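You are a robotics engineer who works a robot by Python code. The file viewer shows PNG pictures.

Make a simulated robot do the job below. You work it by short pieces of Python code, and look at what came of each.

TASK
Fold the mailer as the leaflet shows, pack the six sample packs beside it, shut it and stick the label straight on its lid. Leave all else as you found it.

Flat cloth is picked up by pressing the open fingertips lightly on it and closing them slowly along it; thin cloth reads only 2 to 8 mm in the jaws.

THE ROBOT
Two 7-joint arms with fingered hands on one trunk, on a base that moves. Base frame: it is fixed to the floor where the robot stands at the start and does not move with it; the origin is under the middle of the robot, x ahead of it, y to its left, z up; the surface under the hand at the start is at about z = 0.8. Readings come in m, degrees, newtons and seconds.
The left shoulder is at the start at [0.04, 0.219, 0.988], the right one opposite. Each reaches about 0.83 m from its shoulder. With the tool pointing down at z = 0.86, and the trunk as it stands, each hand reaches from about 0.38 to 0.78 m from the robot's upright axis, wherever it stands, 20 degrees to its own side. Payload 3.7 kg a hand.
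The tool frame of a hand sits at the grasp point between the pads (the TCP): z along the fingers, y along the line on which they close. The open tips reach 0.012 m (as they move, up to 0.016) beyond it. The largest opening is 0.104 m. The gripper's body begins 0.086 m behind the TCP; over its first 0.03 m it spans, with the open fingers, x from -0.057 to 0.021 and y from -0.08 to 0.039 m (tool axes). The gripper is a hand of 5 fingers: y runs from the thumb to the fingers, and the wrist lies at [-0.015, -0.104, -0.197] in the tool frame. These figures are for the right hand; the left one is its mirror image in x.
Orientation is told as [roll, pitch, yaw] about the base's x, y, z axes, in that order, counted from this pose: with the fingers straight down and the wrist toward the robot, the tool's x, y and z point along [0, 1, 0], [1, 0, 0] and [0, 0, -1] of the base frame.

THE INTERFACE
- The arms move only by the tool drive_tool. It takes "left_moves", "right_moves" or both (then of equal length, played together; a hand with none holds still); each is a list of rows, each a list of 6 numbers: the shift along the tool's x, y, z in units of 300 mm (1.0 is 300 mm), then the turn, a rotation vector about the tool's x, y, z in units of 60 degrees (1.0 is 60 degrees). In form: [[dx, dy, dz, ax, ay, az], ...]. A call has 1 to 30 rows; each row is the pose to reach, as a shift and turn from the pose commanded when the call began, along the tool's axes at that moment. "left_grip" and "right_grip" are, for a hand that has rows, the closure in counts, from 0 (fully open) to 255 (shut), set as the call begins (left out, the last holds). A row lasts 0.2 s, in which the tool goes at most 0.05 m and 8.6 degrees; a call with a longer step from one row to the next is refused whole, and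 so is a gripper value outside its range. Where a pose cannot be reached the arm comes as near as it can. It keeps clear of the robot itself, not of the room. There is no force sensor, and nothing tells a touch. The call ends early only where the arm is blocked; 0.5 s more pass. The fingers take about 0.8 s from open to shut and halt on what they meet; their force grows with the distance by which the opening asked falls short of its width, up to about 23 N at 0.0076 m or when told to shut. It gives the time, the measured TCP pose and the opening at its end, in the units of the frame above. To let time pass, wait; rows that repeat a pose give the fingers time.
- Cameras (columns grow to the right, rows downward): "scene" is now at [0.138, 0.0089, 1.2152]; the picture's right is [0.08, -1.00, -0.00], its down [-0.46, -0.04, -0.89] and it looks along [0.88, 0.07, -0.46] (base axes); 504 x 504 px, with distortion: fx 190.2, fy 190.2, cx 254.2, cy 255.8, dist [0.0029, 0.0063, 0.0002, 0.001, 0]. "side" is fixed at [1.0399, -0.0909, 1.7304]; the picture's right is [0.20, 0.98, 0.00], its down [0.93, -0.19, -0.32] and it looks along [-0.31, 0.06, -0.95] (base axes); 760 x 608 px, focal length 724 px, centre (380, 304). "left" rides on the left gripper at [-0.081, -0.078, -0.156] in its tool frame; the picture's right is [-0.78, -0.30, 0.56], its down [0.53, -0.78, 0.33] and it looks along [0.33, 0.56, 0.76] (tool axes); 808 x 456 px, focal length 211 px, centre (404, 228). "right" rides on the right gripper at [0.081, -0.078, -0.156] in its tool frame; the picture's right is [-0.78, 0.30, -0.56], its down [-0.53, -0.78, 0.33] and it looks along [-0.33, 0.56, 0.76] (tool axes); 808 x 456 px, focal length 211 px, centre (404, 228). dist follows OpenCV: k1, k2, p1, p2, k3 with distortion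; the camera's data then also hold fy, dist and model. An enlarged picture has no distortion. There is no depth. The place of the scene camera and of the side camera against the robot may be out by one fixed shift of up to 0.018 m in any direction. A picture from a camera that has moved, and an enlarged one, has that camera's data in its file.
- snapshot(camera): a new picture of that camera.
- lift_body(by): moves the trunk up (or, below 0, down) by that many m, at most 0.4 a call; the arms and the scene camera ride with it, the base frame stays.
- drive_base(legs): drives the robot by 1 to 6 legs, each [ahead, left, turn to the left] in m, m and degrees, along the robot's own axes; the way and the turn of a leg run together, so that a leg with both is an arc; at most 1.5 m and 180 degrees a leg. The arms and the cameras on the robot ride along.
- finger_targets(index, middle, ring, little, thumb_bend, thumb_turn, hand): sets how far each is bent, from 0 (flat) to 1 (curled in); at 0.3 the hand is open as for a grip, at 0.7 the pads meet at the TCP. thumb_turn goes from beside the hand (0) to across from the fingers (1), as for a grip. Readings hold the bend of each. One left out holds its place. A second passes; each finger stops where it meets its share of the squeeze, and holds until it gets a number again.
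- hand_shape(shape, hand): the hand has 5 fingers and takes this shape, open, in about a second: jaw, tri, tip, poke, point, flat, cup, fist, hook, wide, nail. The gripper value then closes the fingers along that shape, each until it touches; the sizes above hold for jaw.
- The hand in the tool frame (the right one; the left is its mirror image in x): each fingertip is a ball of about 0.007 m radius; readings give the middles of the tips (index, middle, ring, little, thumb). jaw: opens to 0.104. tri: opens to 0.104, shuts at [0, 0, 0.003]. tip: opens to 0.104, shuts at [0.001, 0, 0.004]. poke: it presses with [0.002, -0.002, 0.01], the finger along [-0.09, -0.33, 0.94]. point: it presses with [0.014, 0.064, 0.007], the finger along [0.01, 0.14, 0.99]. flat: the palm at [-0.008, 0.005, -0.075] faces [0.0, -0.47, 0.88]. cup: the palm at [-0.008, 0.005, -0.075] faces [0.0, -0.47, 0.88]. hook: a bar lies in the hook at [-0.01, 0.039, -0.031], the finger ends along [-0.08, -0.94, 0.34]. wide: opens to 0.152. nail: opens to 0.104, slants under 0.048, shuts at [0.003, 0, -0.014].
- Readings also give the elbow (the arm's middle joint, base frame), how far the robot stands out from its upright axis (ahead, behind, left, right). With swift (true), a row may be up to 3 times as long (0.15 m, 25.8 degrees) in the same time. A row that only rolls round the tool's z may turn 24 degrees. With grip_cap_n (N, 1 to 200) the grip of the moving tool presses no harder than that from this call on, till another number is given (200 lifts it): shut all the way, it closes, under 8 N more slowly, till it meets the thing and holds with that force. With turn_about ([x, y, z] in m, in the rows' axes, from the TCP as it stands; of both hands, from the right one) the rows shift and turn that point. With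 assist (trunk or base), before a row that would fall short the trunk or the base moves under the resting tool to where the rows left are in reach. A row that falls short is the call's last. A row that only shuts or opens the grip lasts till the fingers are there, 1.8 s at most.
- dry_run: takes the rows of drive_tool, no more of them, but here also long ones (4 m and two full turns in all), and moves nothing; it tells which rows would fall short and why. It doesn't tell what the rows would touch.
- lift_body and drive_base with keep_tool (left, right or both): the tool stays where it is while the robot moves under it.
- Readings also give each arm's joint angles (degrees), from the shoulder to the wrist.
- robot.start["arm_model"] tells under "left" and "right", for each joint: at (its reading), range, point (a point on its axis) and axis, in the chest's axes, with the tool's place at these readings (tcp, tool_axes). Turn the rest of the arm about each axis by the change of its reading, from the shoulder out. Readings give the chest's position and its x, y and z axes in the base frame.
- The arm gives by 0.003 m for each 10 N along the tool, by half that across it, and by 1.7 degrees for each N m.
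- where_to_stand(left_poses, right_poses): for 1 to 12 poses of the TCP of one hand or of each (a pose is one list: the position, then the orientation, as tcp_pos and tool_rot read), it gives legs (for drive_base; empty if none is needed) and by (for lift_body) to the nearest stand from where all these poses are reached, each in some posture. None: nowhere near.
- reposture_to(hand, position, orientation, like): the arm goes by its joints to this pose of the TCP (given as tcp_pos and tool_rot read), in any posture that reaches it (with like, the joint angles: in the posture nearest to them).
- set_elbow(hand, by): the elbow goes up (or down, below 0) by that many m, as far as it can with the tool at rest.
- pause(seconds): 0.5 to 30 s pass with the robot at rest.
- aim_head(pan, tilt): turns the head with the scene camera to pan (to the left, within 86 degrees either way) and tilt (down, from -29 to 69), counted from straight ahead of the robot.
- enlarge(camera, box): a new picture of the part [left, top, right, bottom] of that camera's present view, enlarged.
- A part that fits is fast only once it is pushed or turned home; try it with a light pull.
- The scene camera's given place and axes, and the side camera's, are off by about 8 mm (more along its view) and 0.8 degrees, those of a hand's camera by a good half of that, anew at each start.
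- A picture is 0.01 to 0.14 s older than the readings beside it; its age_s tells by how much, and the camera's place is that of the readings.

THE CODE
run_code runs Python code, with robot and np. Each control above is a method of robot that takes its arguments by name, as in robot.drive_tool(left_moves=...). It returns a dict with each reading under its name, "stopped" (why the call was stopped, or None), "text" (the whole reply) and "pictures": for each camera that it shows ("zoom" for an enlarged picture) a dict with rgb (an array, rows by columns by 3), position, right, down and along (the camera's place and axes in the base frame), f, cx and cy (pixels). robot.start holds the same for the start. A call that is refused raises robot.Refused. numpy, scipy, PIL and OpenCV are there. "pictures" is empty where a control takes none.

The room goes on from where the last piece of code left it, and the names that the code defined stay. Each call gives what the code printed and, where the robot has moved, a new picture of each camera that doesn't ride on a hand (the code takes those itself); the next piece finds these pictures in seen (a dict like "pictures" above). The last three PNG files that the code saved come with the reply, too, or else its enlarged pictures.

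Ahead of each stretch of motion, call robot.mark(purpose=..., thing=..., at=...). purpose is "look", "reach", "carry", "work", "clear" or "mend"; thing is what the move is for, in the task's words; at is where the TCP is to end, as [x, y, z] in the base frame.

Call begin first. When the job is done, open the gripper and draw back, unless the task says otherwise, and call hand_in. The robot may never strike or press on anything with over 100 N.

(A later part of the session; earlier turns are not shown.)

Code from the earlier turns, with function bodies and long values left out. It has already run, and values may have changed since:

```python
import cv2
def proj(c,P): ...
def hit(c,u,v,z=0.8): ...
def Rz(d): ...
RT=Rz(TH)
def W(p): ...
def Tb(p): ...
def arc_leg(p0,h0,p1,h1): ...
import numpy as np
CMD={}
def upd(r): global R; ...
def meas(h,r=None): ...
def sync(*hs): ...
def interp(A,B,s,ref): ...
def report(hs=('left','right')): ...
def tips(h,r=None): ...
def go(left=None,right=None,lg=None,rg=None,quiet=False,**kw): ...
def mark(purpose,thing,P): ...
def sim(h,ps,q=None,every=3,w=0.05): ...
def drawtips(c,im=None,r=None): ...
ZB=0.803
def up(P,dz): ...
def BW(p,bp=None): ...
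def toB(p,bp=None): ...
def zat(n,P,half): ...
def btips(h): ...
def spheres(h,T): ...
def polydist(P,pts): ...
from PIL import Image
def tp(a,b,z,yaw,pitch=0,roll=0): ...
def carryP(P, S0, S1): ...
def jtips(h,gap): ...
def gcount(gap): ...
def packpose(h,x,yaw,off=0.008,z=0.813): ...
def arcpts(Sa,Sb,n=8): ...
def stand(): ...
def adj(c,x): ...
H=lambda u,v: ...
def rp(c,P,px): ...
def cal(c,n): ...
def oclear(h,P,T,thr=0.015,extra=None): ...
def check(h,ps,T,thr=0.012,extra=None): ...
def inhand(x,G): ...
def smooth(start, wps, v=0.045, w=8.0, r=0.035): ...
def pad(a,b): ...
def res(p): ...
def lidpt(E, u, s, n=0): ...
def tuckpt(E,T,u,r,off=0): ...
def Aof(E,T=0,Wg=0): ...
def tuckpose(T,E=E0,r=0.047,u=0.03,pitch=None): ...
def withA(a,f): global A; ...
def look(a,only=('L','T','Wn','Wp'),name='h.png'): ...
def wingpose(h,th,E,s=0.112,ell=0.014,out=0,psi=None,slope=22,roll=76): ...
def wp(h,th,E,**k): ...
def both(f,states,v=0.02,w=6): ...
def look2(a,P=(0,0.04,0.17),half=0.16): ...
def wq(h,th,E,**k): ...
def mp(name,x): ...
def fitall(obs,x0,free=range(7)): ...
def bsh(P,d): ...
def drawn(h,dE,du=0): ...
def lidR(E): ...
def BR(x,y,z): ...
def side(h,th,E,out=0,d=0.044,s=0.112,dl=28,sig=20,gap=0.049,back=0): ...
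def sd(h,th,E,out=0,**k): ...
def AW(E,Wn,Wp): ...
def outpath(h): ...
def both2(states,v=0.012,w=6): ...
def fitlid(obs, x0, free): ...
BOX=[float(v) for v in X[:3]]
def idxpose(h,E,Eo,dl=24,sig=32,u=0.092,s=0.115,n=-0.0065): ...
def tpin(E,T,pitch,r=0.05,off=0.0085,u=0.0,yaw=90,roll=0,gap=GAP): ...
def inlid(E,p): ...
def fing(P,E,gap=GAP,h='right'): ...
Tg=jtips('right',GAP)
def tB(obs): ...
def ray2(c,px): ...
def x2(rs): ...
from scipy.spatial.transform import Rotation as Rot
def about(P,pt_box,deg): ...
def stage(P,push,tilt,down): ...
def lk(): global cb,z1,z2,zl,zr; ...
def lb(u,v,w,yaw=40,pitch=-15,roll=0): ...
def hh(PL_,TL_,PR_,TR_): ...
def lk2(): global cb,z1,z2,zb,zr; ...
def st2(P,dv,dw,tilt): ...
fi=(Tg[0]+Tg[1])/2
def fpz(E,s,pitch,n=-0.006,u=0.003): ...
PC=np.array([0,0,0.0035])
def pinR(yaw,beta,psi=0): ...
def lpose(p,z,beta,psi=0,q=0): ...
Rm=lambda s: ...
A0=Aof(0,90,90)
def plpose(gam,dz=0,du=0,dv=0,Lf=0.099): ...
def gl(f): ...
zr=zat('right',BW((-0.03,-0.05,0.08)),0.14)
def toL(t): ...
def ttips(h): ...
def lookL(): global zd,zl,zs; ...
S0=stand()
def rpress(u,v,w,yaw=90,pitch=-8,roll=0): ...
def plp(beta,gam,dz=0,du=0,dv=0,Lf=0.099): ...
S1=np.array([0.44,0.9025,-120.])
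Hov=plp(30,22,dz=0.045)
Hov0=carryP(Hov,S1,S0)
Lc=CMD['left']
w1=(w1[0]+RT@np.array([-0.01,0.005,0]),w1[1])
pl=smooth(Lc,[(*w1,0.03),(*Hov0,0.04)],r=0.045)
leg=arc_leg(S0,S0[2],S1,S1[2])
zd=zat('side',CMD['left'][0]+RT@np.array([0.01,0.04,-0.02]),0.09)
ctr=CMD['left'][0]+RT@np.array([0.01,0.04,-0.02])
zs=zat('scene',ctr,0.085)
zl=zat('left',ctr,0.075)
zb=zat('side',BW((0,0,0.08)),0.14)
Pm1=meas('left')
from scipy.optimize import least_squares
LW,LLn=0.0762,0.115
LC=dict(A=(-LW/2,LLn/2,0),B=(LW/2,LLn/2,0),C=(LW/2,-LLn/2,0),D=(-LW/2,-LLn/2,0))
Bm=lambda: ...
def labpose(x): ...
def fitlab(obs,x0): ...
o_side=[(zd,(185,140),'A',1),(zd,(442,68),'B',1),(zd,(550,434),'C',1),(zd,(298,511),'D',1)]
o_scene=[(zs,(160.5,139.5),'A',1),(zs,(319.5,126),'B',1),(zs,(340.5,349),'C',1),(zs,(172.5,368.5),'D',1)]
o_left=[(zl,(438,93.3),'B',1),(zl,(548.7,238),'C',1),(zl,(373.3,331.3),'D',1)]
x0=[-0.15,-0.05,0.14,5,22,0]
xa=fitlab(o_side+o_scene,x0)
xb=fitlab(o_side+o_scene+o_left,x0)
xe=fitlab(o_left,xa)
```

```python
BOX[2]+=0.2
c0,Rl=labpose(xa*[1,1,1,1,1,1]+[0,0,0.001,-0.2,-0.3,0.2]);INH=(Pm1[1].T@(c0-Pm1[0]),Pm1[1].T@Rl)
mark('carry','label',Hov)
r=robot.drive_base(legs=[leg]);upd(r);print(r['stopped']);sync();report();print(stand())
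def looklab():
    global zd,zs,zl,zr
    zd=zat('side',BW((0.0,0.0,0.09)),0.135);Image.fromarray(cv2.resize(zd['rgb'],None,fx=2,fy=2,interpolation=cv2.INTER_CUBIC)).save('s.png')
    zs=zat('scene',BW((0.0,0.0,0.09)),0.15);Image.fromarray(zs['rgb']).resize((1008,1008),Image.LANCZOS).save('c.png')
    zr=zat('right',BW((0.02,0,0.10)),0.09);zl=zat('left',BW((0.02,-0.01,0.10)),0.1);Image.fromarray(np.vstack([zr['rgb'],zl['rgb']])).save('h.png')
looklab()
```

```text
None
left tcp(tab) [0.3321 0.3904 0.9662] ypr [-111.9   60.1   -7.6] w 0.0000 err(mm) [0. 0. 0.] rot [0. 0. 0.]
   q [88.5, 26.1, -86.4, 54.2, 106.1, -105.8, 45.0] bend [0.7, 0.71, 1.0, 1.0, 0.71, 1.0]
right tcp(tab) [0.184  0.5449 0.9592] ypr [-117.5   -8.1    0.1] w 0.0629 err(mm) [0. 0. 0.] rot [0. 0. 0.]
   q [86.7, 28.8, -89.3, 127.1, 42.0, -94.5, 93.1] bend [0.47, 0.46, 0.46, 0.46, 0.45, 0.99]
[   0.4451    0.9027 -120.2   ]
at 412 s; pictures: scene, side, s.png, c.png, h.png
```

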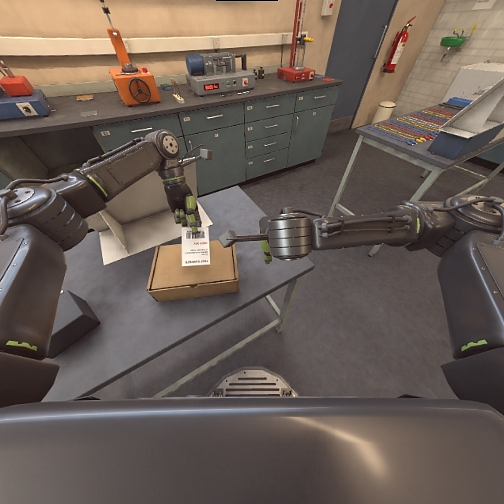

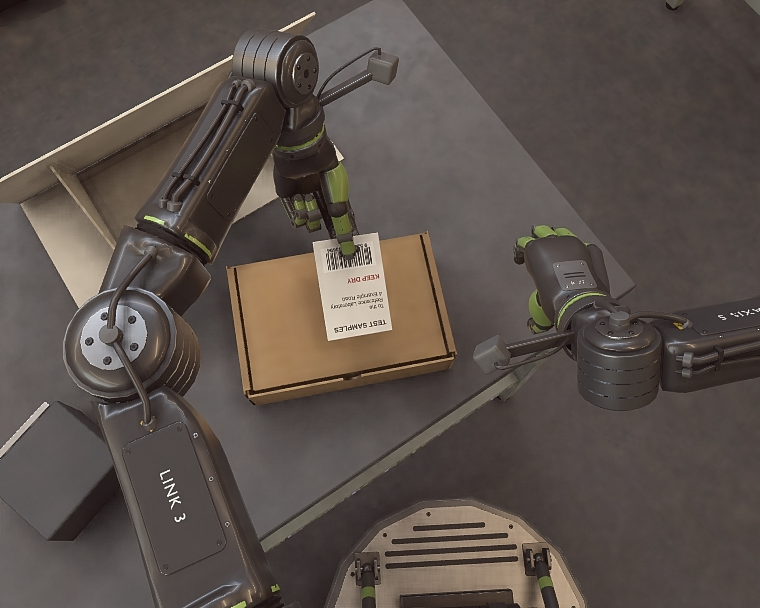

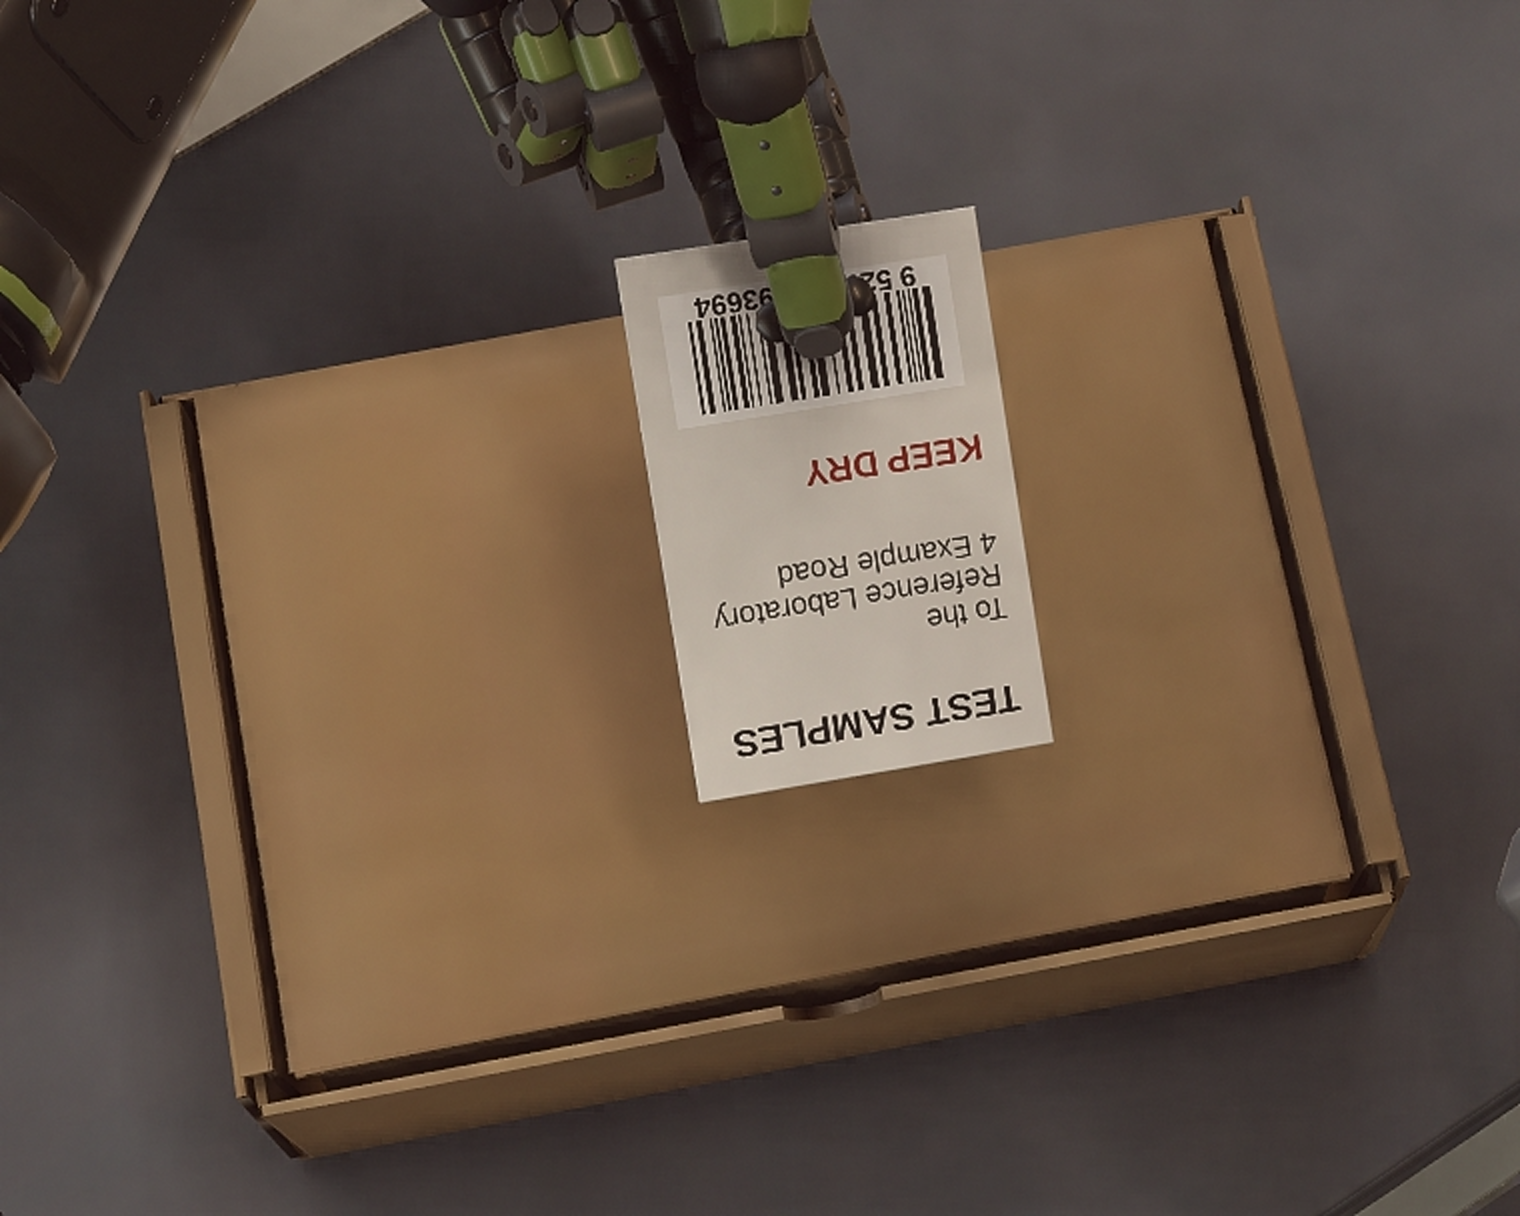

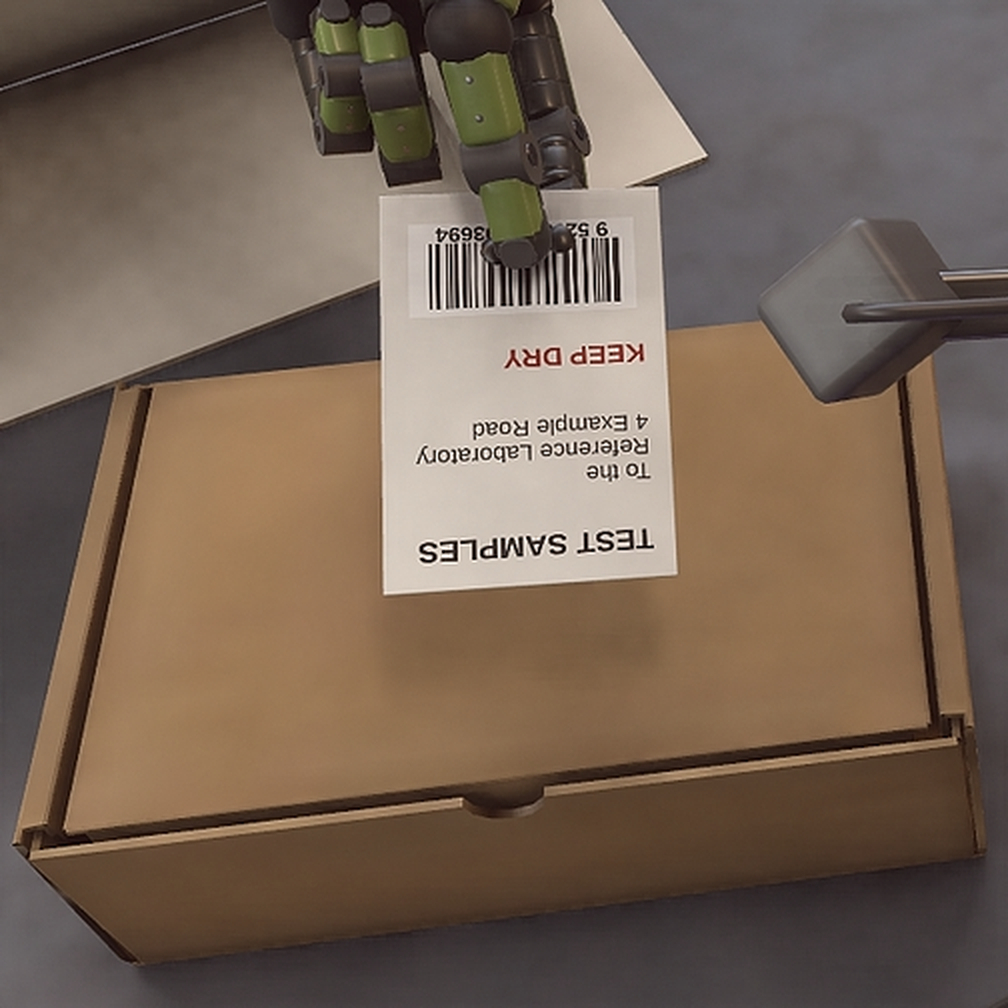

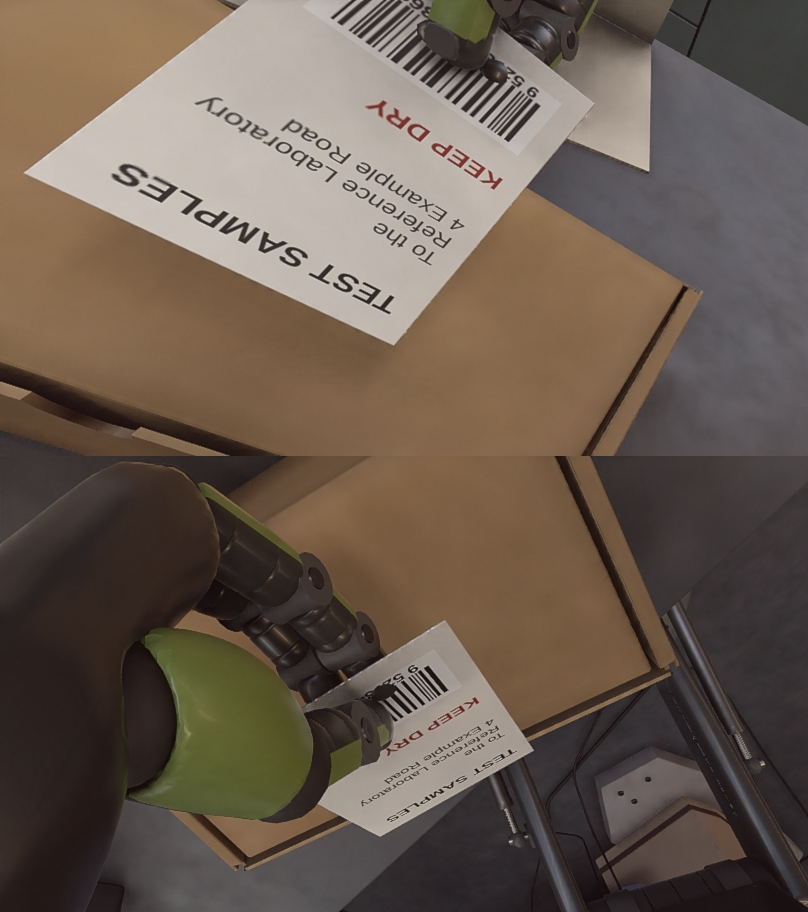

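```python
for px in[(141,390),(1250,197),(237,1096),(1409,876),(292,1076),(1347,879),(193,398),(1205,219)]: print(px,toB(Tb(hit(zd,px[0]/2,px[1]/2,ZB+0.0775))).round(4))
o_side=[(zd,(307,129),'A',1),(zd,(487.5,103),'B',1),(zd,(527,370.5),'C',1),(zd,(349.5,401),'D',1)]
o_scene=[(zs,(189.5,98.5),'A',1),(zs,(329,93),'B',1),(zs,(339,287.5),'C',1),(zs,(192,297.5),'D',1)]
o_right=[(zr,(594,103),'B',1),(zr,(394,346),'C',1),(zr,(24,173),'D',1)]
def labnow(P=None):
    P=meas('left') if P is None else P
    c0=P[0]+P[1]@INH[0];Rl=P[1]@INH[1];return np.r_[toB(Tb(c0)),Rot.from_matrix(Bm().T@Rl).as_euler('ZXY',degrees=True)]
xp=labnow();print('from readings',xp.round(4))
x1=fitlab(o_side,xp);x2_=fitlab(o_scene,xp);x3=fitlab(o_right,xp);x4=fitlab(o_side+o_scene,xp)
# side picture with the height, tilt and roll known from the pinch
def fitside(obs,xp):
    def res(y):
        x=xp.copy();x[[0,1,3]]=y;c0,Rl=labpose(x);return np.concatenate([proj(c,c0+Rl@np.array(LC[k]))[0]-np.array(px) for c,px,k,wt in obs])
    s=least_squares(res,xp[[0,1,3]],x_scale=[.01,.01,3]);x=xp.copy();x[[0,1,3]]=s.x;print('px',s.fun.round(1),x.round(4));return x
x5=fitside(o_side,xp)
print('scene box pts');
for px in[(116,384),(14,845),(975,727)]: print(px,toB(Tb(hit(zs,px[0]/2,px[1]/2,ZB+0.0775))).round(4))
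print('right cam',toB(Tb(hit(zr,702,292,ZB+0.0775))).round(4),'left cam',toB(Tb(hit(zl,679,667-456,ZB+0.0775))).round(4),toB(Tb(hit(zl,239,870-456,ZB+0.0775))).round(4))
```

```text
(141, 390) [-0.1302  0.0838  0.0775]
(1250, 197) [0.1302 0.0832 0.0775]
(237, 1096) [-0.1306 -0.0829  0.0775]
(1409, 876) [ 0.1299 -0.0832  0.0775]
(292, 1076) [-0.1183 -0.0808  0.0775]
(1347, 879) [ 0.1163 -0.0813  0.0775]
(193, 398) [-0.1187  0.0796  0.0775]
(1205, 219) [0.1186 0.0797 0.0775]
from readings [ 0.0181  0.0014  0.1473  0.4997 22.5211  2.8669]
res mm [ 0.1  0.1 -0.  -0.3 -0.1  0.2  0.1 -0.1]
label u,v,w, yaw,tilt,roll [ 0.0189  0.0028  0.1442 -1.6309 24.4708  3.991 ]
res mm [ 0.1 -0.1 -0.1  0.1  0.  -0.1 -0.   0.2]
label u,v,w, yaw,tilt,roll [ 0.0179 -0.0003  0.146  -1.1479 22.5083  5.7236]
res mm [ 0. -0.  0. -0.  0. -0.]
label u,v,w, yaw,tilt,roll [ 0.0164 -0.0045  0.1468 -1.8507 24.769   8.1063]
res mm [-0.7  0.9 -1.1  0.5 -0.9  0.9 -0.5  0.9  1.2 -0.9  0.6 -0.5  0.3 -0.6
  1.1 -0.7]
label u,v,w, yaw,tilt,roll [ 0.018   0.0024  0.1437 -1.5495 23.6314  5.547 ]
px [-0.4 -0.6 -0.1 -1.4  0.7  1.6 -0.2  0.3] [ 0.0187  0.0019  0.1473 -1.6026 22.5211  2.8669]
scene box pts
(116, 384) [-0.1305  0.0799  0.0775]
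(14, 845) [-0.1297 -0.0865  0.0775]
(975, 727) [ 0.1303 -0.0856  0.0775]
right cam [0.128  0.0773 0.0775] left cam [ 0.1303 -0.0894  0.0775] [-0.1326 -0.0897  0.0775]
at 412 s; pictures: none, as the robot has not moved
```

```python
def shifted(c,du,dv):
    d=dict(c);d['position']=np.array(c['position'])+BW((du,dv,0))-BW((0,0,0));return d
zs_=shifted(zs,0,0.003);zr_=shifted(zr,0.002,0.006);zl_=shifted(zl,0.001,0.0065)
obs=o_side+[(zs_,p,k,w) for c,p,k,w in o_scene]+[(zr_,p,k,0.6) for c,p,k,w in o_right]+[(zl_,(445,165),'B',0.6),(zl_,(534,300),'C',0.6),(zl_,(379,380),'D',0.6)]
xl=fitlab(obs,xp)
def setinh(x):
    global INH
    P=meas('left');c0,Rl=labpose(x);INH=(P[1].T@(c0-P[0]),P[1].T@Rl)
setinh(xl)
WL=0.0785
def labtarget(gam,h,u=0.02,v0=-0.0575):
    g=np.radians(gam);c0,Rl=labpose(np.array([u,v0+LLn/2*np.cos(g),WL+h+LLn/2*np.sin(g),0,gam,0]));Rh=Rl@INH[1].T;return c0-Rh@INH[0],Rh
Lt=labtarget(23.5,0.005);Lc=CMD['left']
pl=[interp(Lc,Lt,s,PC) for s in(0.35,0.7,0.92,1.0)]
T0=jtips('left',0)
withA(A0,lambda:check('left',[Lt,labtarget(23.5,0),bsh(labtarget(23.5,0),(0,0.04,0.003))],T0,0.04))
DR=-0.002
Rh_=rpress(0.02,-0.049+DR,0.101);Rc=CMD['right']
pr=smooth(Rc,[rpress(0.05,-0.055,0.135),(*Rh_,0.022)],r=0.03)
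pl2,pr2=pad(pl,pr)
for Pl,Pr in zip(pl2,pr2):
    c0=Pl[0]+Pl[1]@INH[0];Rl=Pl[1]@INH[1];poly=np.array([Tb(c0+Rl@np.array(LC[k])) for k in'ABCD'])
    nm,cc_,rr=spheres('right',Tg);t=np.array([Tb(x) for x in Pr[0]+cc_@Pr[1].T]);d=polydist(poly,t)-rr
    print(toB(Tb(Pr[0]+Pr[1]@fi)).round(3),'label',round(d.min(),3),nm[d.argmin()],hh(Pl,T0,Pr,Tg),oclear('right',Pr,Tg,0) if 0 else '')
withA(A0,lambda:check('right',pr,Tg,0.012))
sim('left',pl,every=3);sim('right',pr,every=3)
```

```text
res mm [-0.5 -0.  -0.9 -0.4 -0.3  0.4 -0.1  0.4  0.8 -0.2  0.6  0.3  0.2  0.2
  0.   0.1  0.   0.4 -0.2 -0.7  0.4 -0.4 -0.1  1.1  0.1 -0.5  1.   0.3]
label u,v,w, yaw,tilt,roll [ 0.0184  0.0022  0.1463 -1.4127 22.3838  5.7803]
   left 0 [0.019 0.032 0.124] B:mid 15 | L:mid 11
   left 1 [0.019 0.032 0.119] B:mid 11 | L:mid 6
   left 2 [0.019 0.072 0.122] sheet:wrist 40 | B:mid 18 | L:mid 18
[ 0.177 -0.022  0.152] label 0.108 idxT (np.float64(0.14), 'idxT', 'idx') 
[ 0.134 -0.033  0.146] label 0.071 idxT (np.float64(0.106), 'thT', 'idx') 
[ 0.091 -0.044  0.141] label 0.044 idxT (np.float64(0.079), 'thT', 'idx') 
[ 0.054 -0.053  0.132] label 0.036 midT (np.float64(0.065), 'thT', 'idx') 
[ 0.034 -0.053  0.117] label 0.022 midT (np.float64(0.054), 'thT', 'mid') 
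[ 0.02  -0.051  0.101] label 0.006 midT (np.float64(0.045), 'thT', 'mid') 
0 [  87.   27.  -87.   55.  107. -103.   44.] elbow [0.57 0.44 1.14] wrist [0.33 0.27 1.14] 
3 [ 84.  29. -87.  58. 108. -98.  42.] elbow [0.58 0.44 1.13] wrist [0.34 0.27 1.11] 
0 [ 87.  21. -91. 125.  41. -97.  97.] elbow [-0.    0.76  1.14] wrist [0.27 0.66 1.13] 
3 [  87.   -2.  -96.  114.   42. -100.  106.] elbow [0.1  0.69 1.14] wrist [0.39 0.65 1.11] 
5 [  85.   -8. -100.  107.   40.  -97.  108.] elbow [0.13 0.68 1.12] wrist [0.42 0.64 1.08]
at 412 s; pictures: none, as the robot has not moved
```

```python
mark('carry','label',Lt)
go(left=pl2,right=pr2)
def looklab():
    global zd,zs,zl,zr
    zd=zat('side',BW((0.02,0.0,0.09)),0.10);Image.fromarray(cv2.resize(drawtips(zd),None,fx=2,fy=2,interpolation=cv2.INTER_CUBIC)).save('s.png')
    zs=zat('scene',BW((0.0,0.0,0.09)),0.13);Image.fromarray(zs['rgb']).resize((1008,1008),Image.LANCZOS).save('c.png')
    zr=zat('right',BW((0.02,-0.02,0.09)),0.075);zl=zat('left',BW((0.02,-0.01,0.09)),0.075);Image.fromarray(np.vstack([zr['rgb'],zl['rgb']])).save('h.png')
looklab();print(labnow().round(4));print(btips('right').round(4))
```

```text
left tcp(tab) [0.3348 0.3991 0.9254] ypr [-121.6   58.6  -17.5] w 0.0000 err(mm) [ 0.4  1.8 -1.5] rot [-0.1 -0.2 -0.3]
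   q [83.1, 29.6, -84.7, 59.1, 105.8, -99.1, 42.8] bend [0.7, 0.71, 1.0, 1.0, 0.71, 1.0]
right tcp(tab) [0.383  0.5073 0.9028] ypr [-112.1   -8.2   -0.1] w 0.0629 err(mm) [ 2.3 -1.6  0.4] rot [-0.1  0.2 -0.1]
   q [79.0, -7.5, -95.9, 106.9, 34.4, -101.2, 102.7] bend [0.47, 0.46, 0.46, 0.46, 0.45, 0.99]
[ 0.02   -0.0065  0.1049 -0.4141 23.5418  0.208 ]
[[ 0.0085 -0.0507  0.1008]
 [ 0.0252 -0.051   0.1012]
 [ 0.0422 -0.0506  0.1053]
 [ 0.0583 -0.0492  0.118 ]
 [ 0.0146 -0.1267  0.0908]]
at 415 s; pictures: scene, side, s.png, c.png, h.png
```

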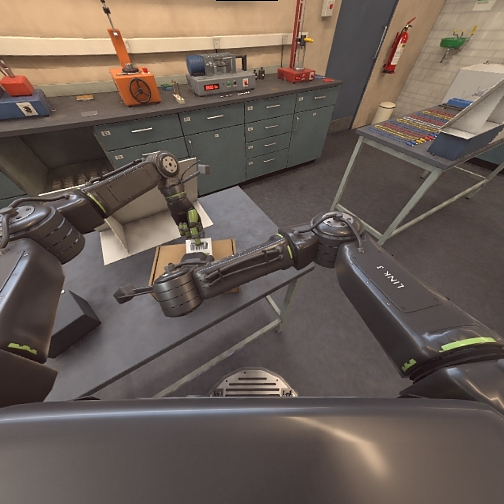

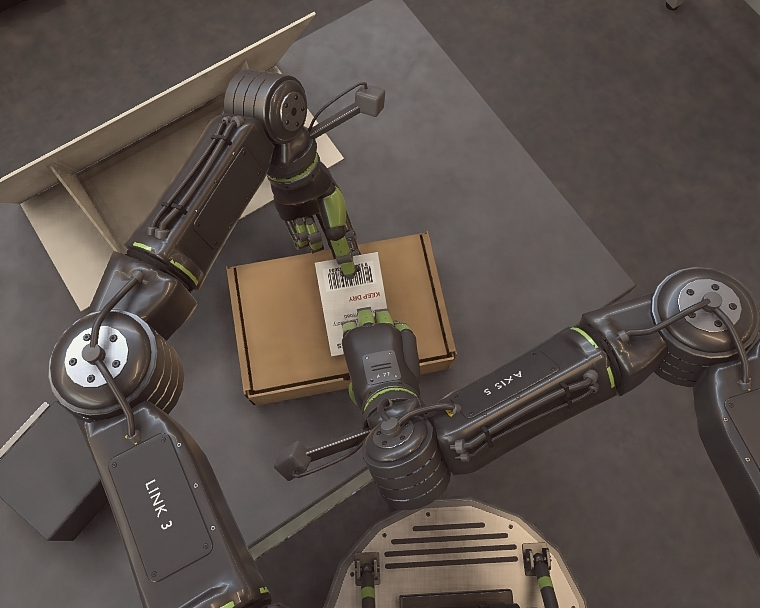

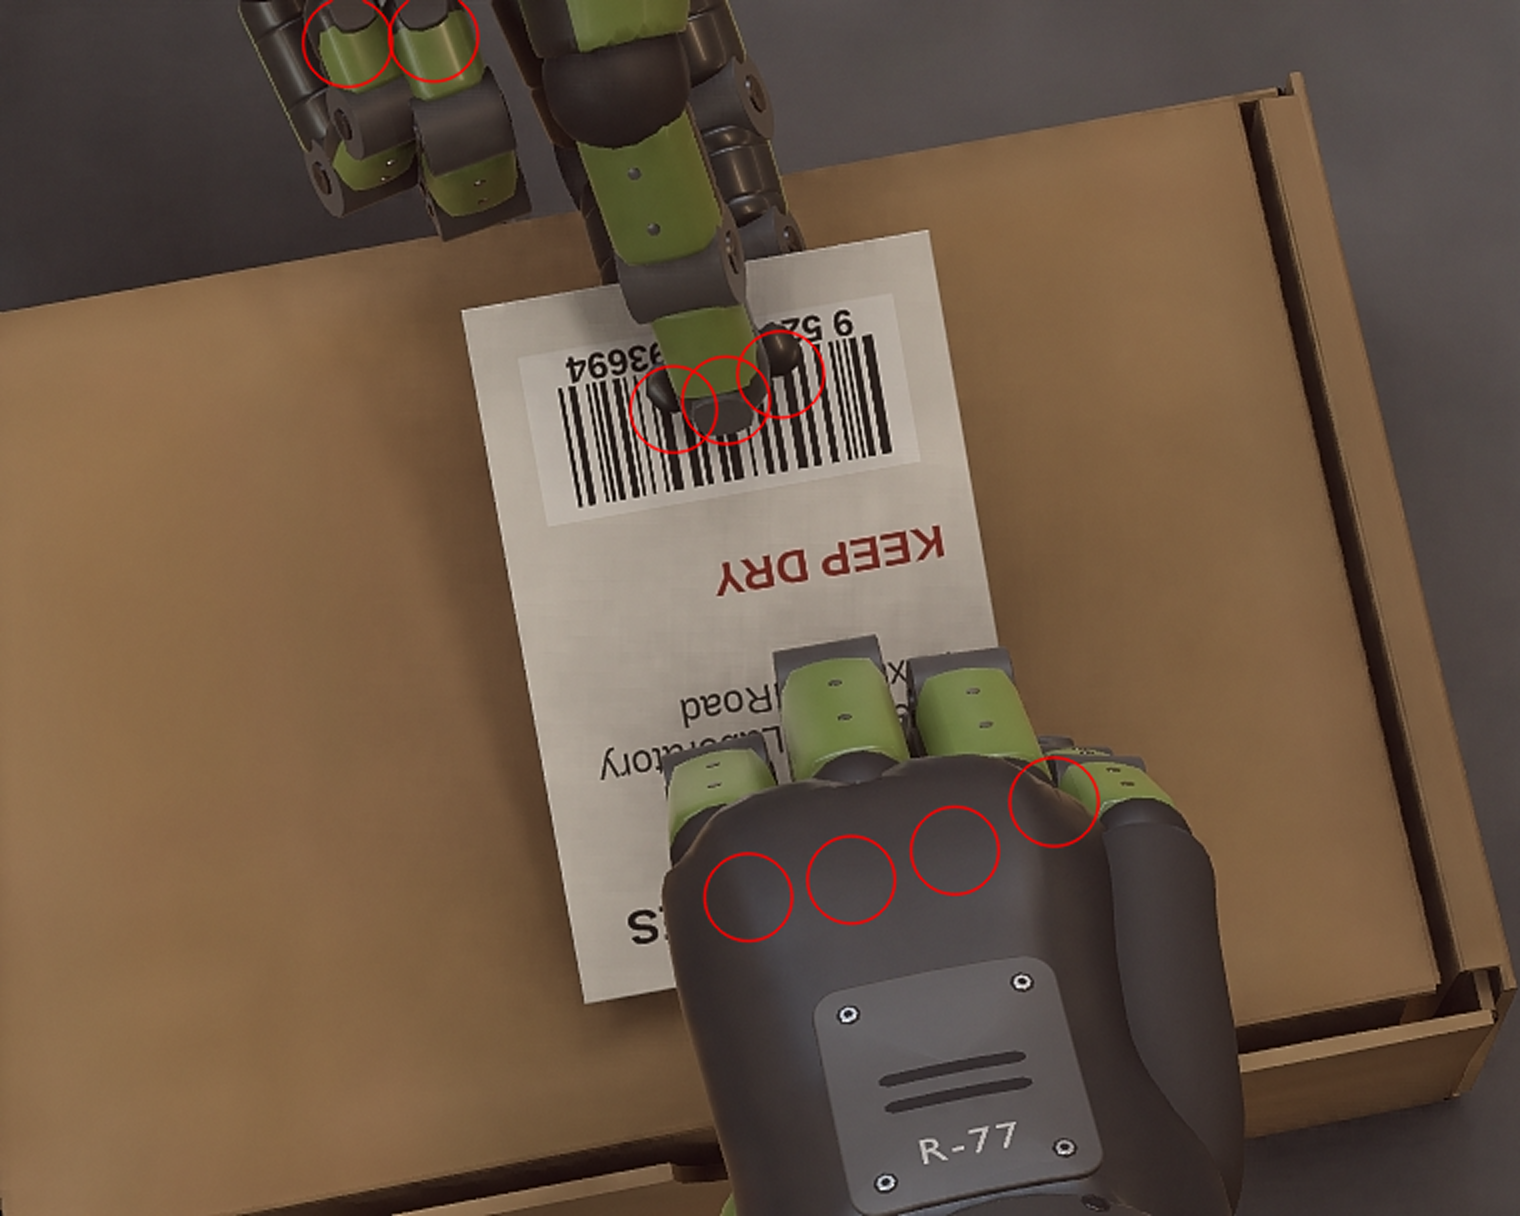

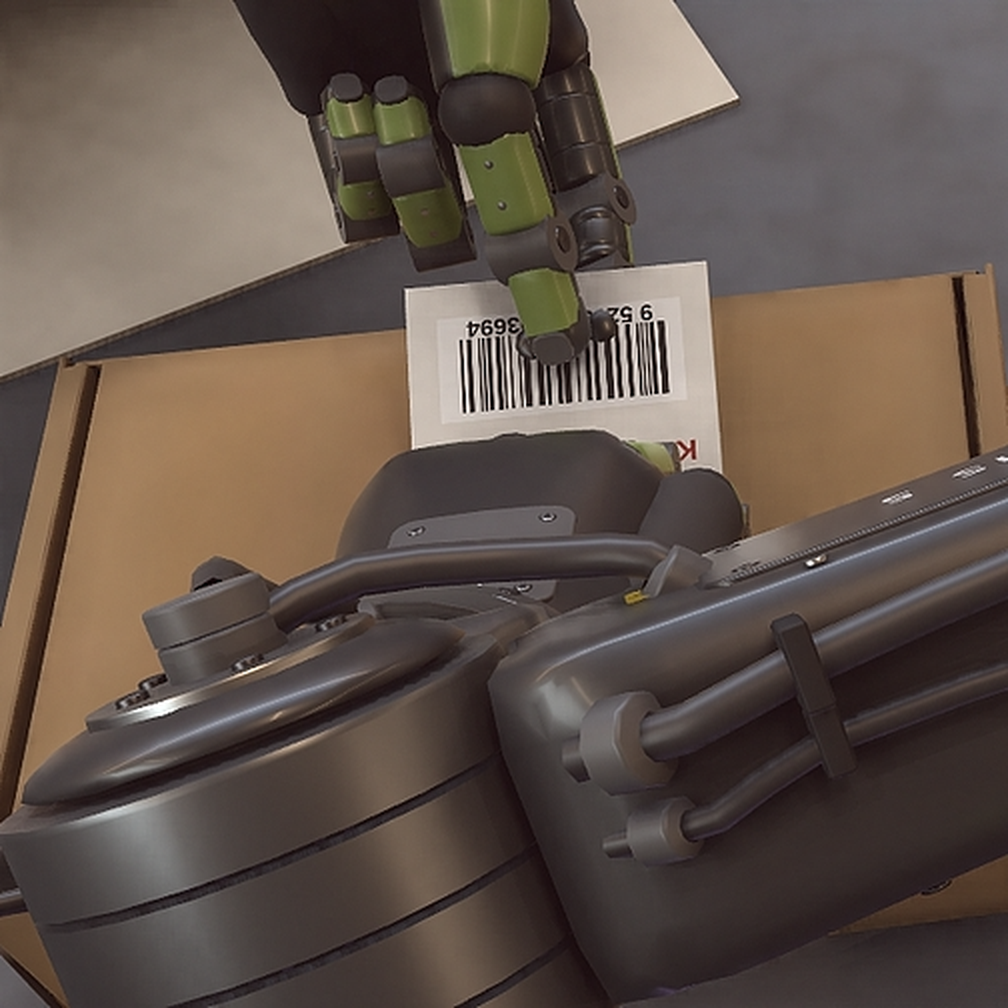

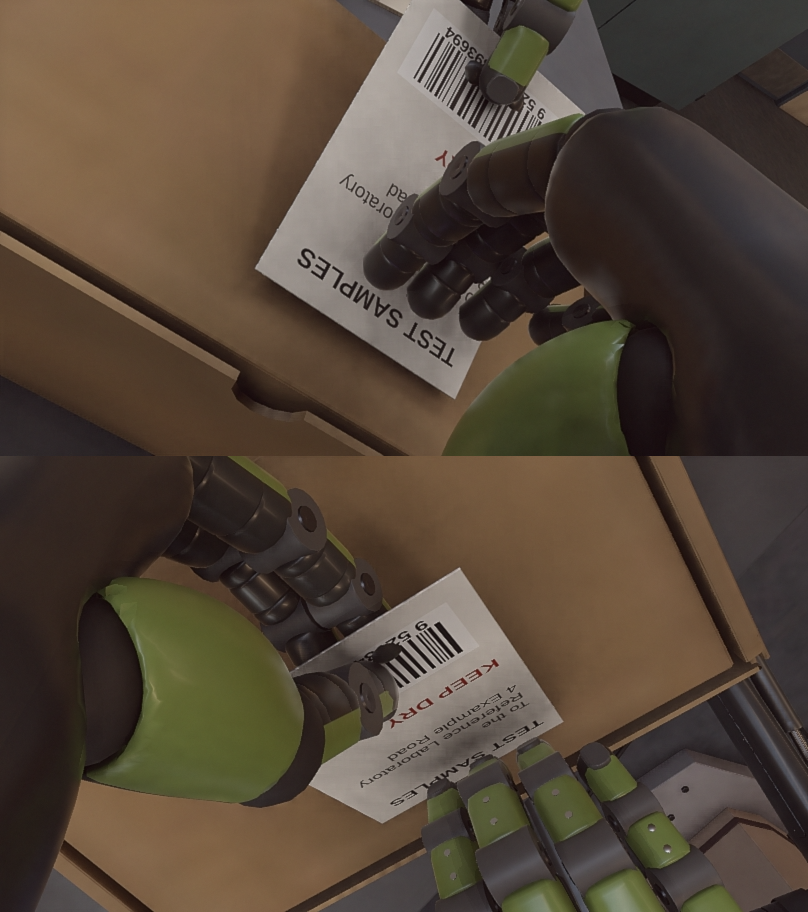

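```python
zs_=shifted(zs,0,0.003);zr_=shifted(zr,0.002,0.006);zl_=shifted(zl,0.001,0.0065)
print('box by side',[toB(Tb(hit(zd,*p,ZB+0.0775))).round(4) for p in[(650,36),(758,492),(335.5,589)]])
print('notch by right cam',[toB(Tb(hit(zr,*p,ZB+0.0775))).round(4) for p in[(233,379),(303,421)]],'by left',toB(Tb(hit(zl,768,656-456,ZB+0.0775))).round(4))
obs=[(zd,(230.5,155),'A',1),(zd,(465,115),'B',1),(zd,(292.5,501.5),'D',1),(zs_,(202,144),'A',1),(zs_,(353.5,130.5),'B',1),(zr_,(255,268),'D',0.6),(zr_,(456,399),'C',0.6),(zl_,(461,112),'B',0.6),(zl_,(564,265),'C',0.6),(zl_,(382,367),'D',0.6)]
xl=fitlab(obs,labnow());c0,Rl=labpose(xl);print({k:toB(Tb(c0+Rl@np.array(LC[k]))).round(4) for k in'ABCD'})
print('free edge in right hand readings',[toB(Tb(hit(zr,*p,ZB+0.083))).round(4) for p in[(255,268),(456,399)]])
```

```text
box by side [array([0.1299, 0.0834, 0.0775]), array([ 0.1301, -0.0826,  0.0775]), array([-0.0117, -0.0882,  0.0775])]
notch by right cam [array([-0.0126, -0.093 ,  0.0775]), array([ 0.0105, -0.0934,  0.0775])] by left [ 0.1314 -0.0895  0.0775]
res mm [ 0.4 -0.8 -0.  -1.   0.8  0.1  0.5 -0.   0.3 -0.1 -0.9  0.6 -1.2  0.4
 -1.2  1.1 -0.4  0.8  0.6  0.5]
label u,v,w, yaw,tilt,roll [ 0.0187 -0.0059  0.1063 -0.18   23.5267  0.7452]
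{'A': array([-0.0193,  0.0467,  0.1297]), 'B': array([0.0569, 0.0469, 0.1288]), 'C': array([ 0.0566, -0.0586,  0.0829]), 'D': array([-0.0196, -0.0587,  0.0838])}
free edge in right hand readings [array([-0.0205, -0.0623,  0.083 ]), array([ 0.0567, -0.0626,  0.083 ])]
at 415 s; pictures: none, as the robot has not moved
```

```python
Lc=CMD['left'];Rc=CMD['right']
pl=[bsh(Lc,(0.001,0.001,-0.003)),bsh(Lc,(0.001,0.001,-0.005)),bsh(Lc,(0.001,0.001,-0.005)),bsh(Lc,(0.001,0.001,-0.005))]
pr=[rpress(0.021,-0.051,0.098),rpress(0.021,-0.051,0.095),rpress(0.021,-0.051,0.0915),rpress(0.021,-0.051,0.0888)]
mark('work','label',pr[-1])
go(left=pl,right=pr)
looklab();print(labnow().round(4));print(btips('right').round(4),btips('left').round(4))
```

```text
left tcp(tab) [0.3336 0.3975 0.9205] ypr [-121.6   58.5  -17.6] w 0.0000 err(mm) [ 0.5  0.7 -1.4] rot [-0.2 -0.1 -0.2]
   q [82.9, 29.2, -84.7, 58.4, 105.6, -98.9, 42.4] bend [0.7, 0.71, 1.0, 1.0, 0.71, 1.0]
right tcp(tab) [0.3805 0.5075 0.8902] ypr [-112.1   -8.3   -0.1] w 0.0625 err(mm) [ 0.8 -1.7  0. ] rot [-0.2  0.2 -0.1]
   q [74.7, -6.7, -94.8, 107.0, 30.1, -102.5, 100.1] bend [0.47, 0.46, 0.46, 0.46, 0.45, 0.99]
[ 0.0206 -0.0046  0.0999 -0.2993 23.6322  0.1343]
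[[ 0.0109 -0.05    0.0883]
 [ 0.0276 -0.0503  0.0886]
 [ 0.0446 -0.0499  0.0928]
 [ 0.0607 -0.0485  0.1055]
 [ 0.017  -0.126   0.0781]] [[ 0.0296  0.0321  0.1123]
 [ 0.0115  0.0295  0.1121]
 [-0.0159  0.0842  0.1497]
 [-0.0293  0.0848  0.1519]
 [ 0.0198  0.0261  0.121 ]]
at 416 s; pictures: scene, side, s.png, c.png, h.png
```

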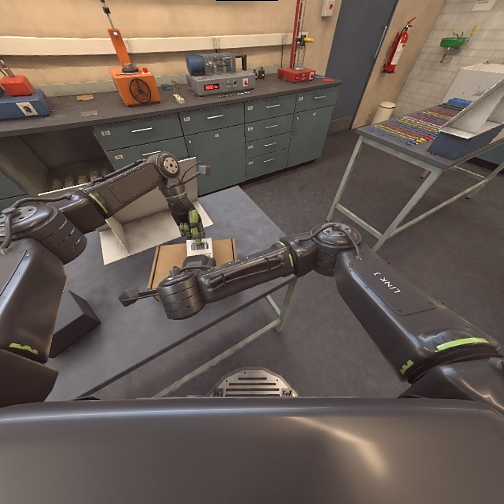

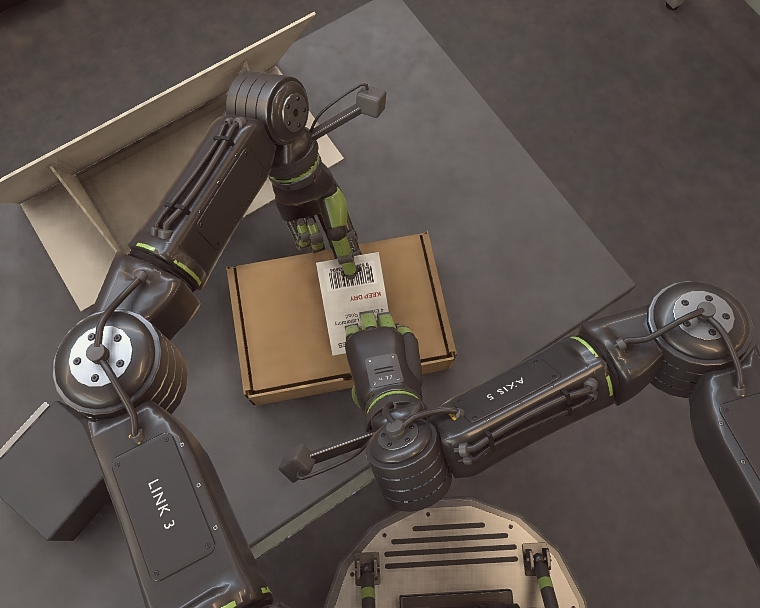

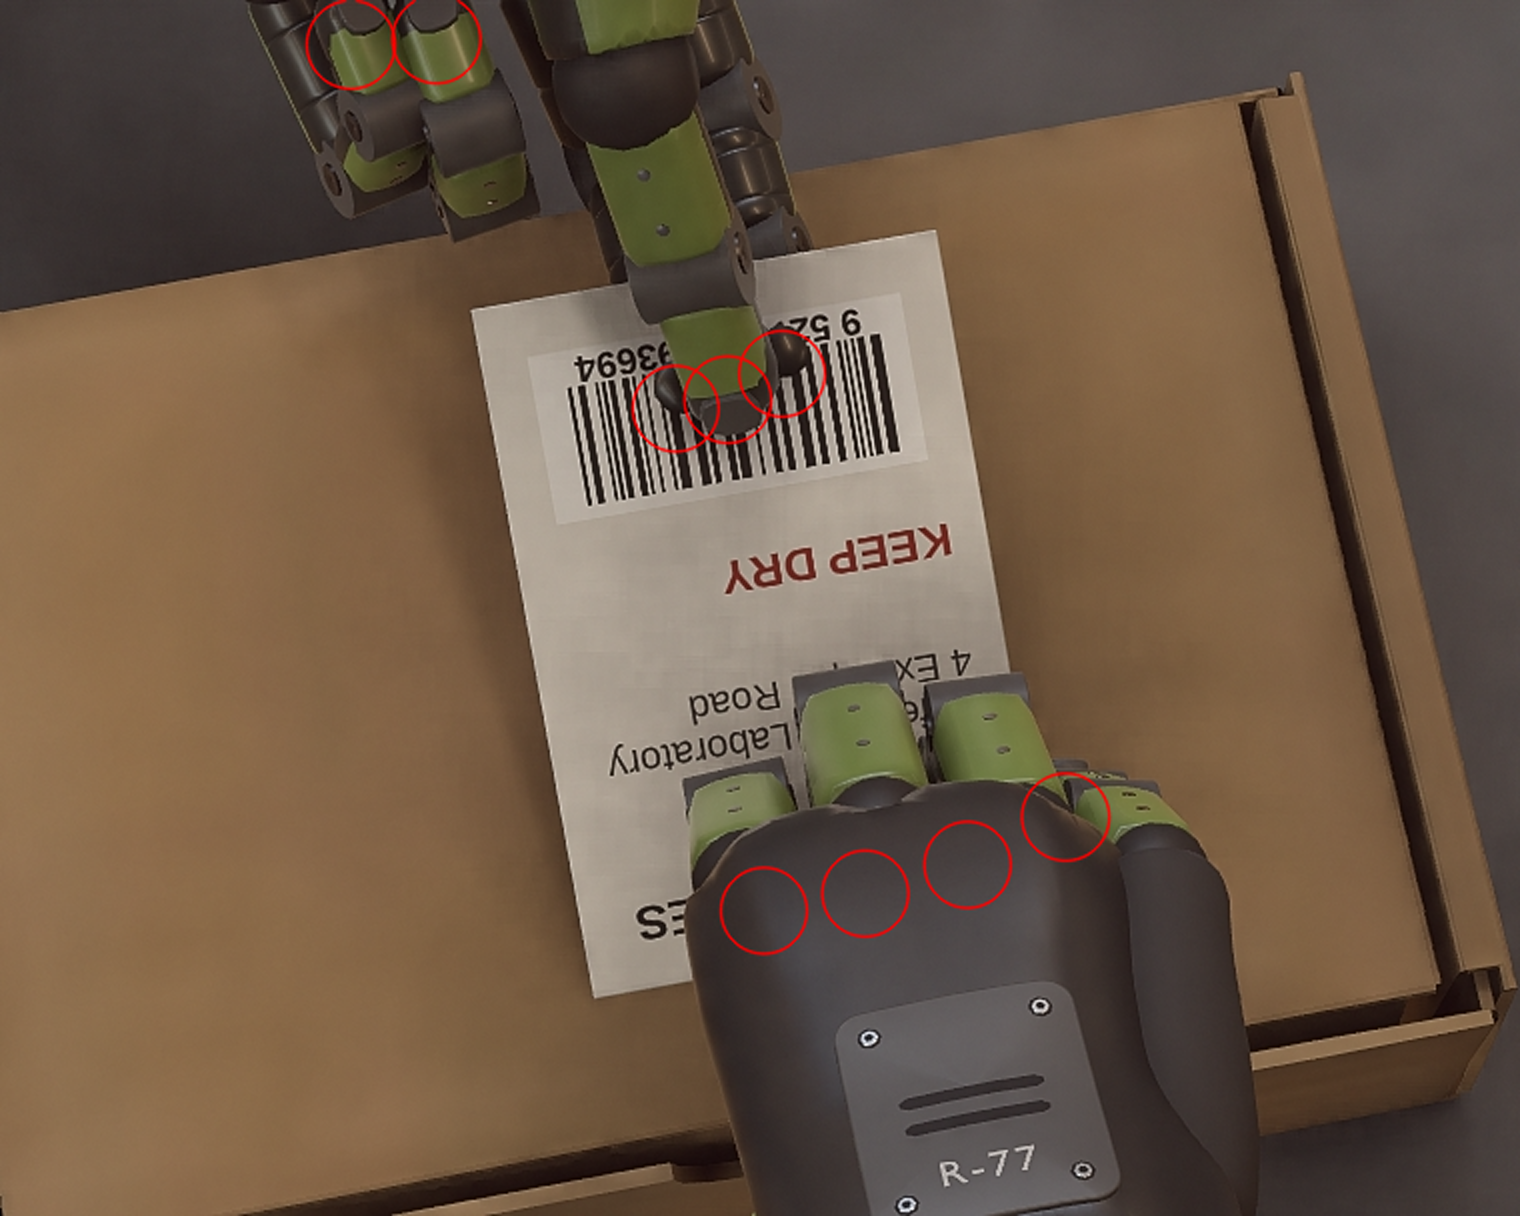

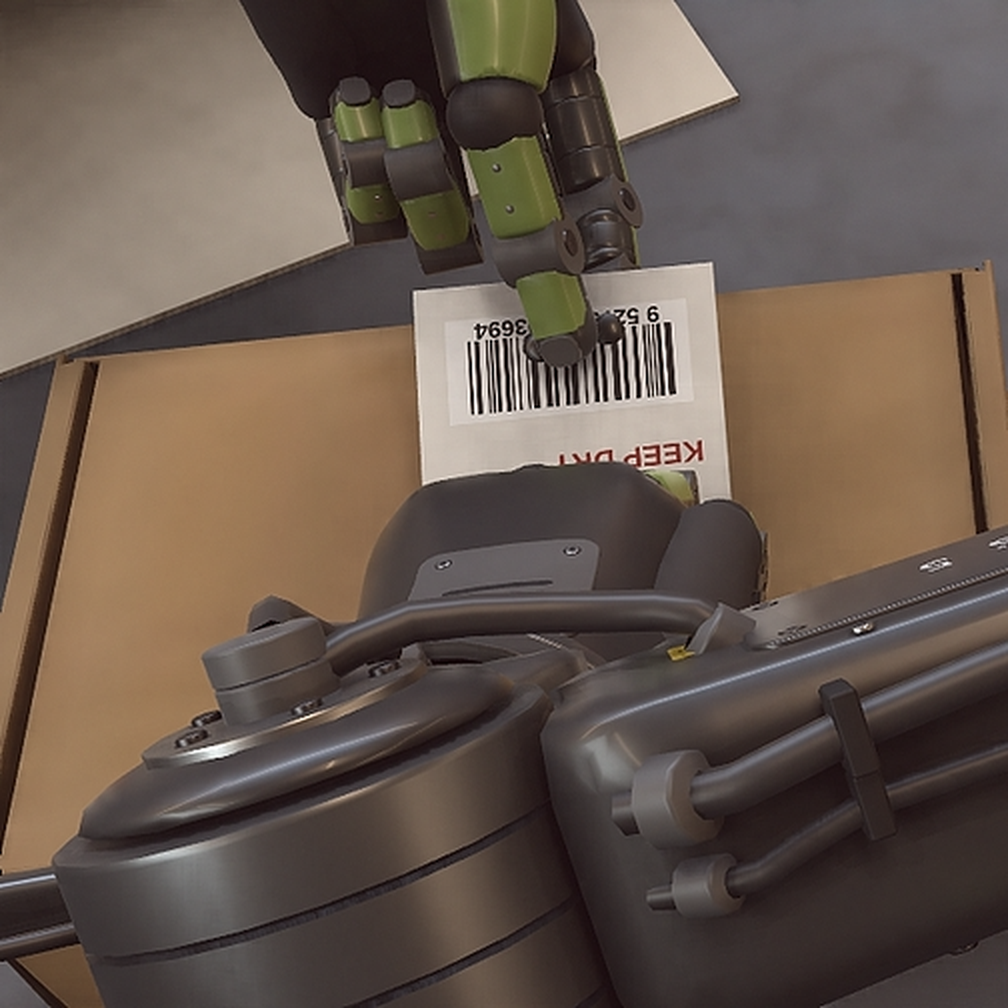

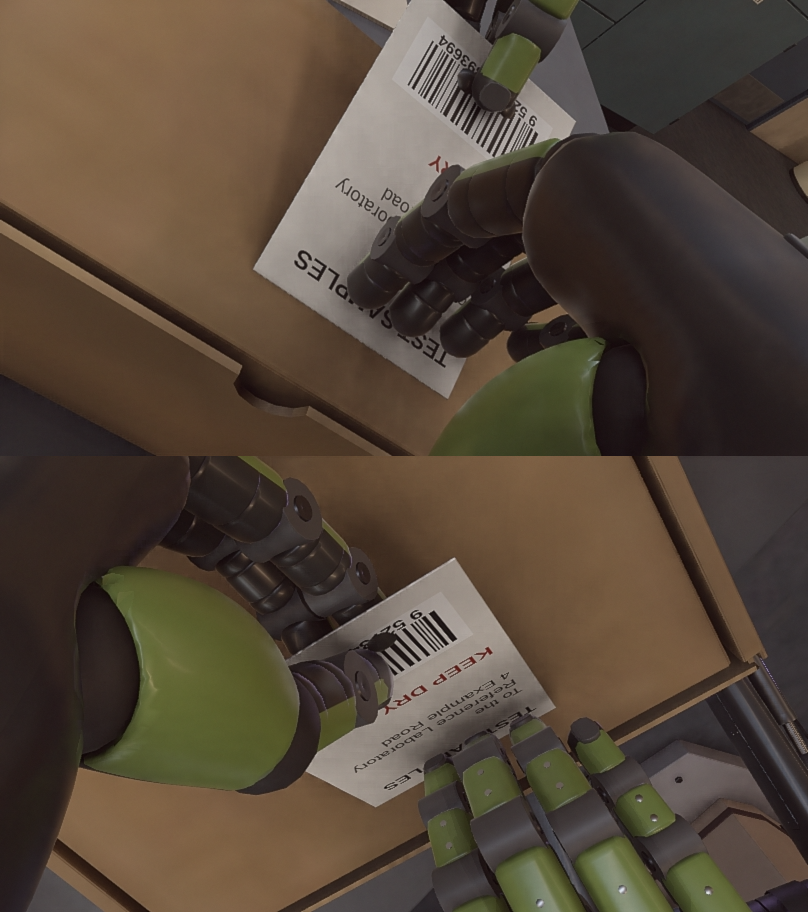

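```python
Lc=CMD['left']
pl=[bsh(Lc,d) for d in[(0,0,0.001),(0,0.001,0.002),(0,0.009,0.002),(0,0.019,0.001),(0,0.029,0.0),(0,0.039,0.0),(0,0.047,0.003),(-0.003,0.05,0.012)]]
pr=[rpress(0.021,-0.051,w) for w in(0.088,0.0875,0.087,0.0865,0.086,0.0852,0.0846,0.0842)]
withA(A0,lambda:check('left',pl,jtips('left',0.01),0.035))
sim('left',pl,every=7)
mark('work','label',pl[-1])
go(left=pl,right=pr,lg=gcount(0.011))
looklab();print(btips('right').round(4),btips('left').round(4))
```

```text
left 0 [0.02  0.033 0.12 ] B:mid 7 | L:mid 4
   left 1 [0.02  0.034 0.121] B:mid 8 | L:mid 5
   left 2 [0.02  0.042 0.121] B:mid 5 | L:mid 5
   left 3 [0.02  0.052 0.12 ] B:mid 7 | L:mid 7
   left 4 [0.02  0.062 0.119] B:mid 10 | L:mid 10
   left 5 [0.02  0.072 0.119] B:mid 14 | L:mid 14
   left 6 [0.02  0.08  0.122] sheet:wrist 34 | B:mid 20 | L:mid 20
   left 7 [0.017 0.083 0.131] B:mid 29 | L:mid 29
0 [ 83.  29. -85.  57. 106. -99.  42.] elbow [0.58 0.44 1.12] wrist [0.34 0.27 1.11] 
7 [  86.   15.  -87.   27.  105. -104.   26.] elbow [0.51 0.45 1.13] wrist [0.33 0.22 1.12] 
left tcp(tab) [0.3173 0.3497 0.9344] ypr [-121.6   58.6  -17.7] w 0.0115 err(mm) [0.2 0.4 0.5] rot [-0.1 -0.1 -0.2]
   q [85.7, 15.5, -84.9, 27.8, 102.6, -104.6, 26.3] bend [0.65, 0.66, 0.95, 0.96, 0.65, 1.0]
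right tcp(tab) [0.3814 0.5081 0.8857] ypr [-112.1   -8.3   -0.1] w 0.0632 err(mm) [ 1.6 -1.1  0.1] rot [-0.2  0.2 -0.1]
   q [74.2, -6.6, -95.4, 106.7, 29.6, -102.0, 100.3] bend [0.46, 0.46, 0.46, 0.46, 0.45, 0.99]
[[ 0.0108 -0.0507  0.0845]
 [ 0.027  -0.0512  0.0841]
 [ 0.044  -0.0508  0.0883]
 [ 0.0601 -0.0494  0.101 ]
 [ 0.0164 -0.1269  0.0736]] [[ 0.0272  0.086   0.1208]
 [ 0.0104  0.085   0.1173]
 [-0.0179  0.1235  0.1612]
 [-0.0297  0.1277  0.1631]
 [ 0.0157  0.0738  0.1416]]
at 418 s; pictures: scene, side, s.png, c.png, h.png
```

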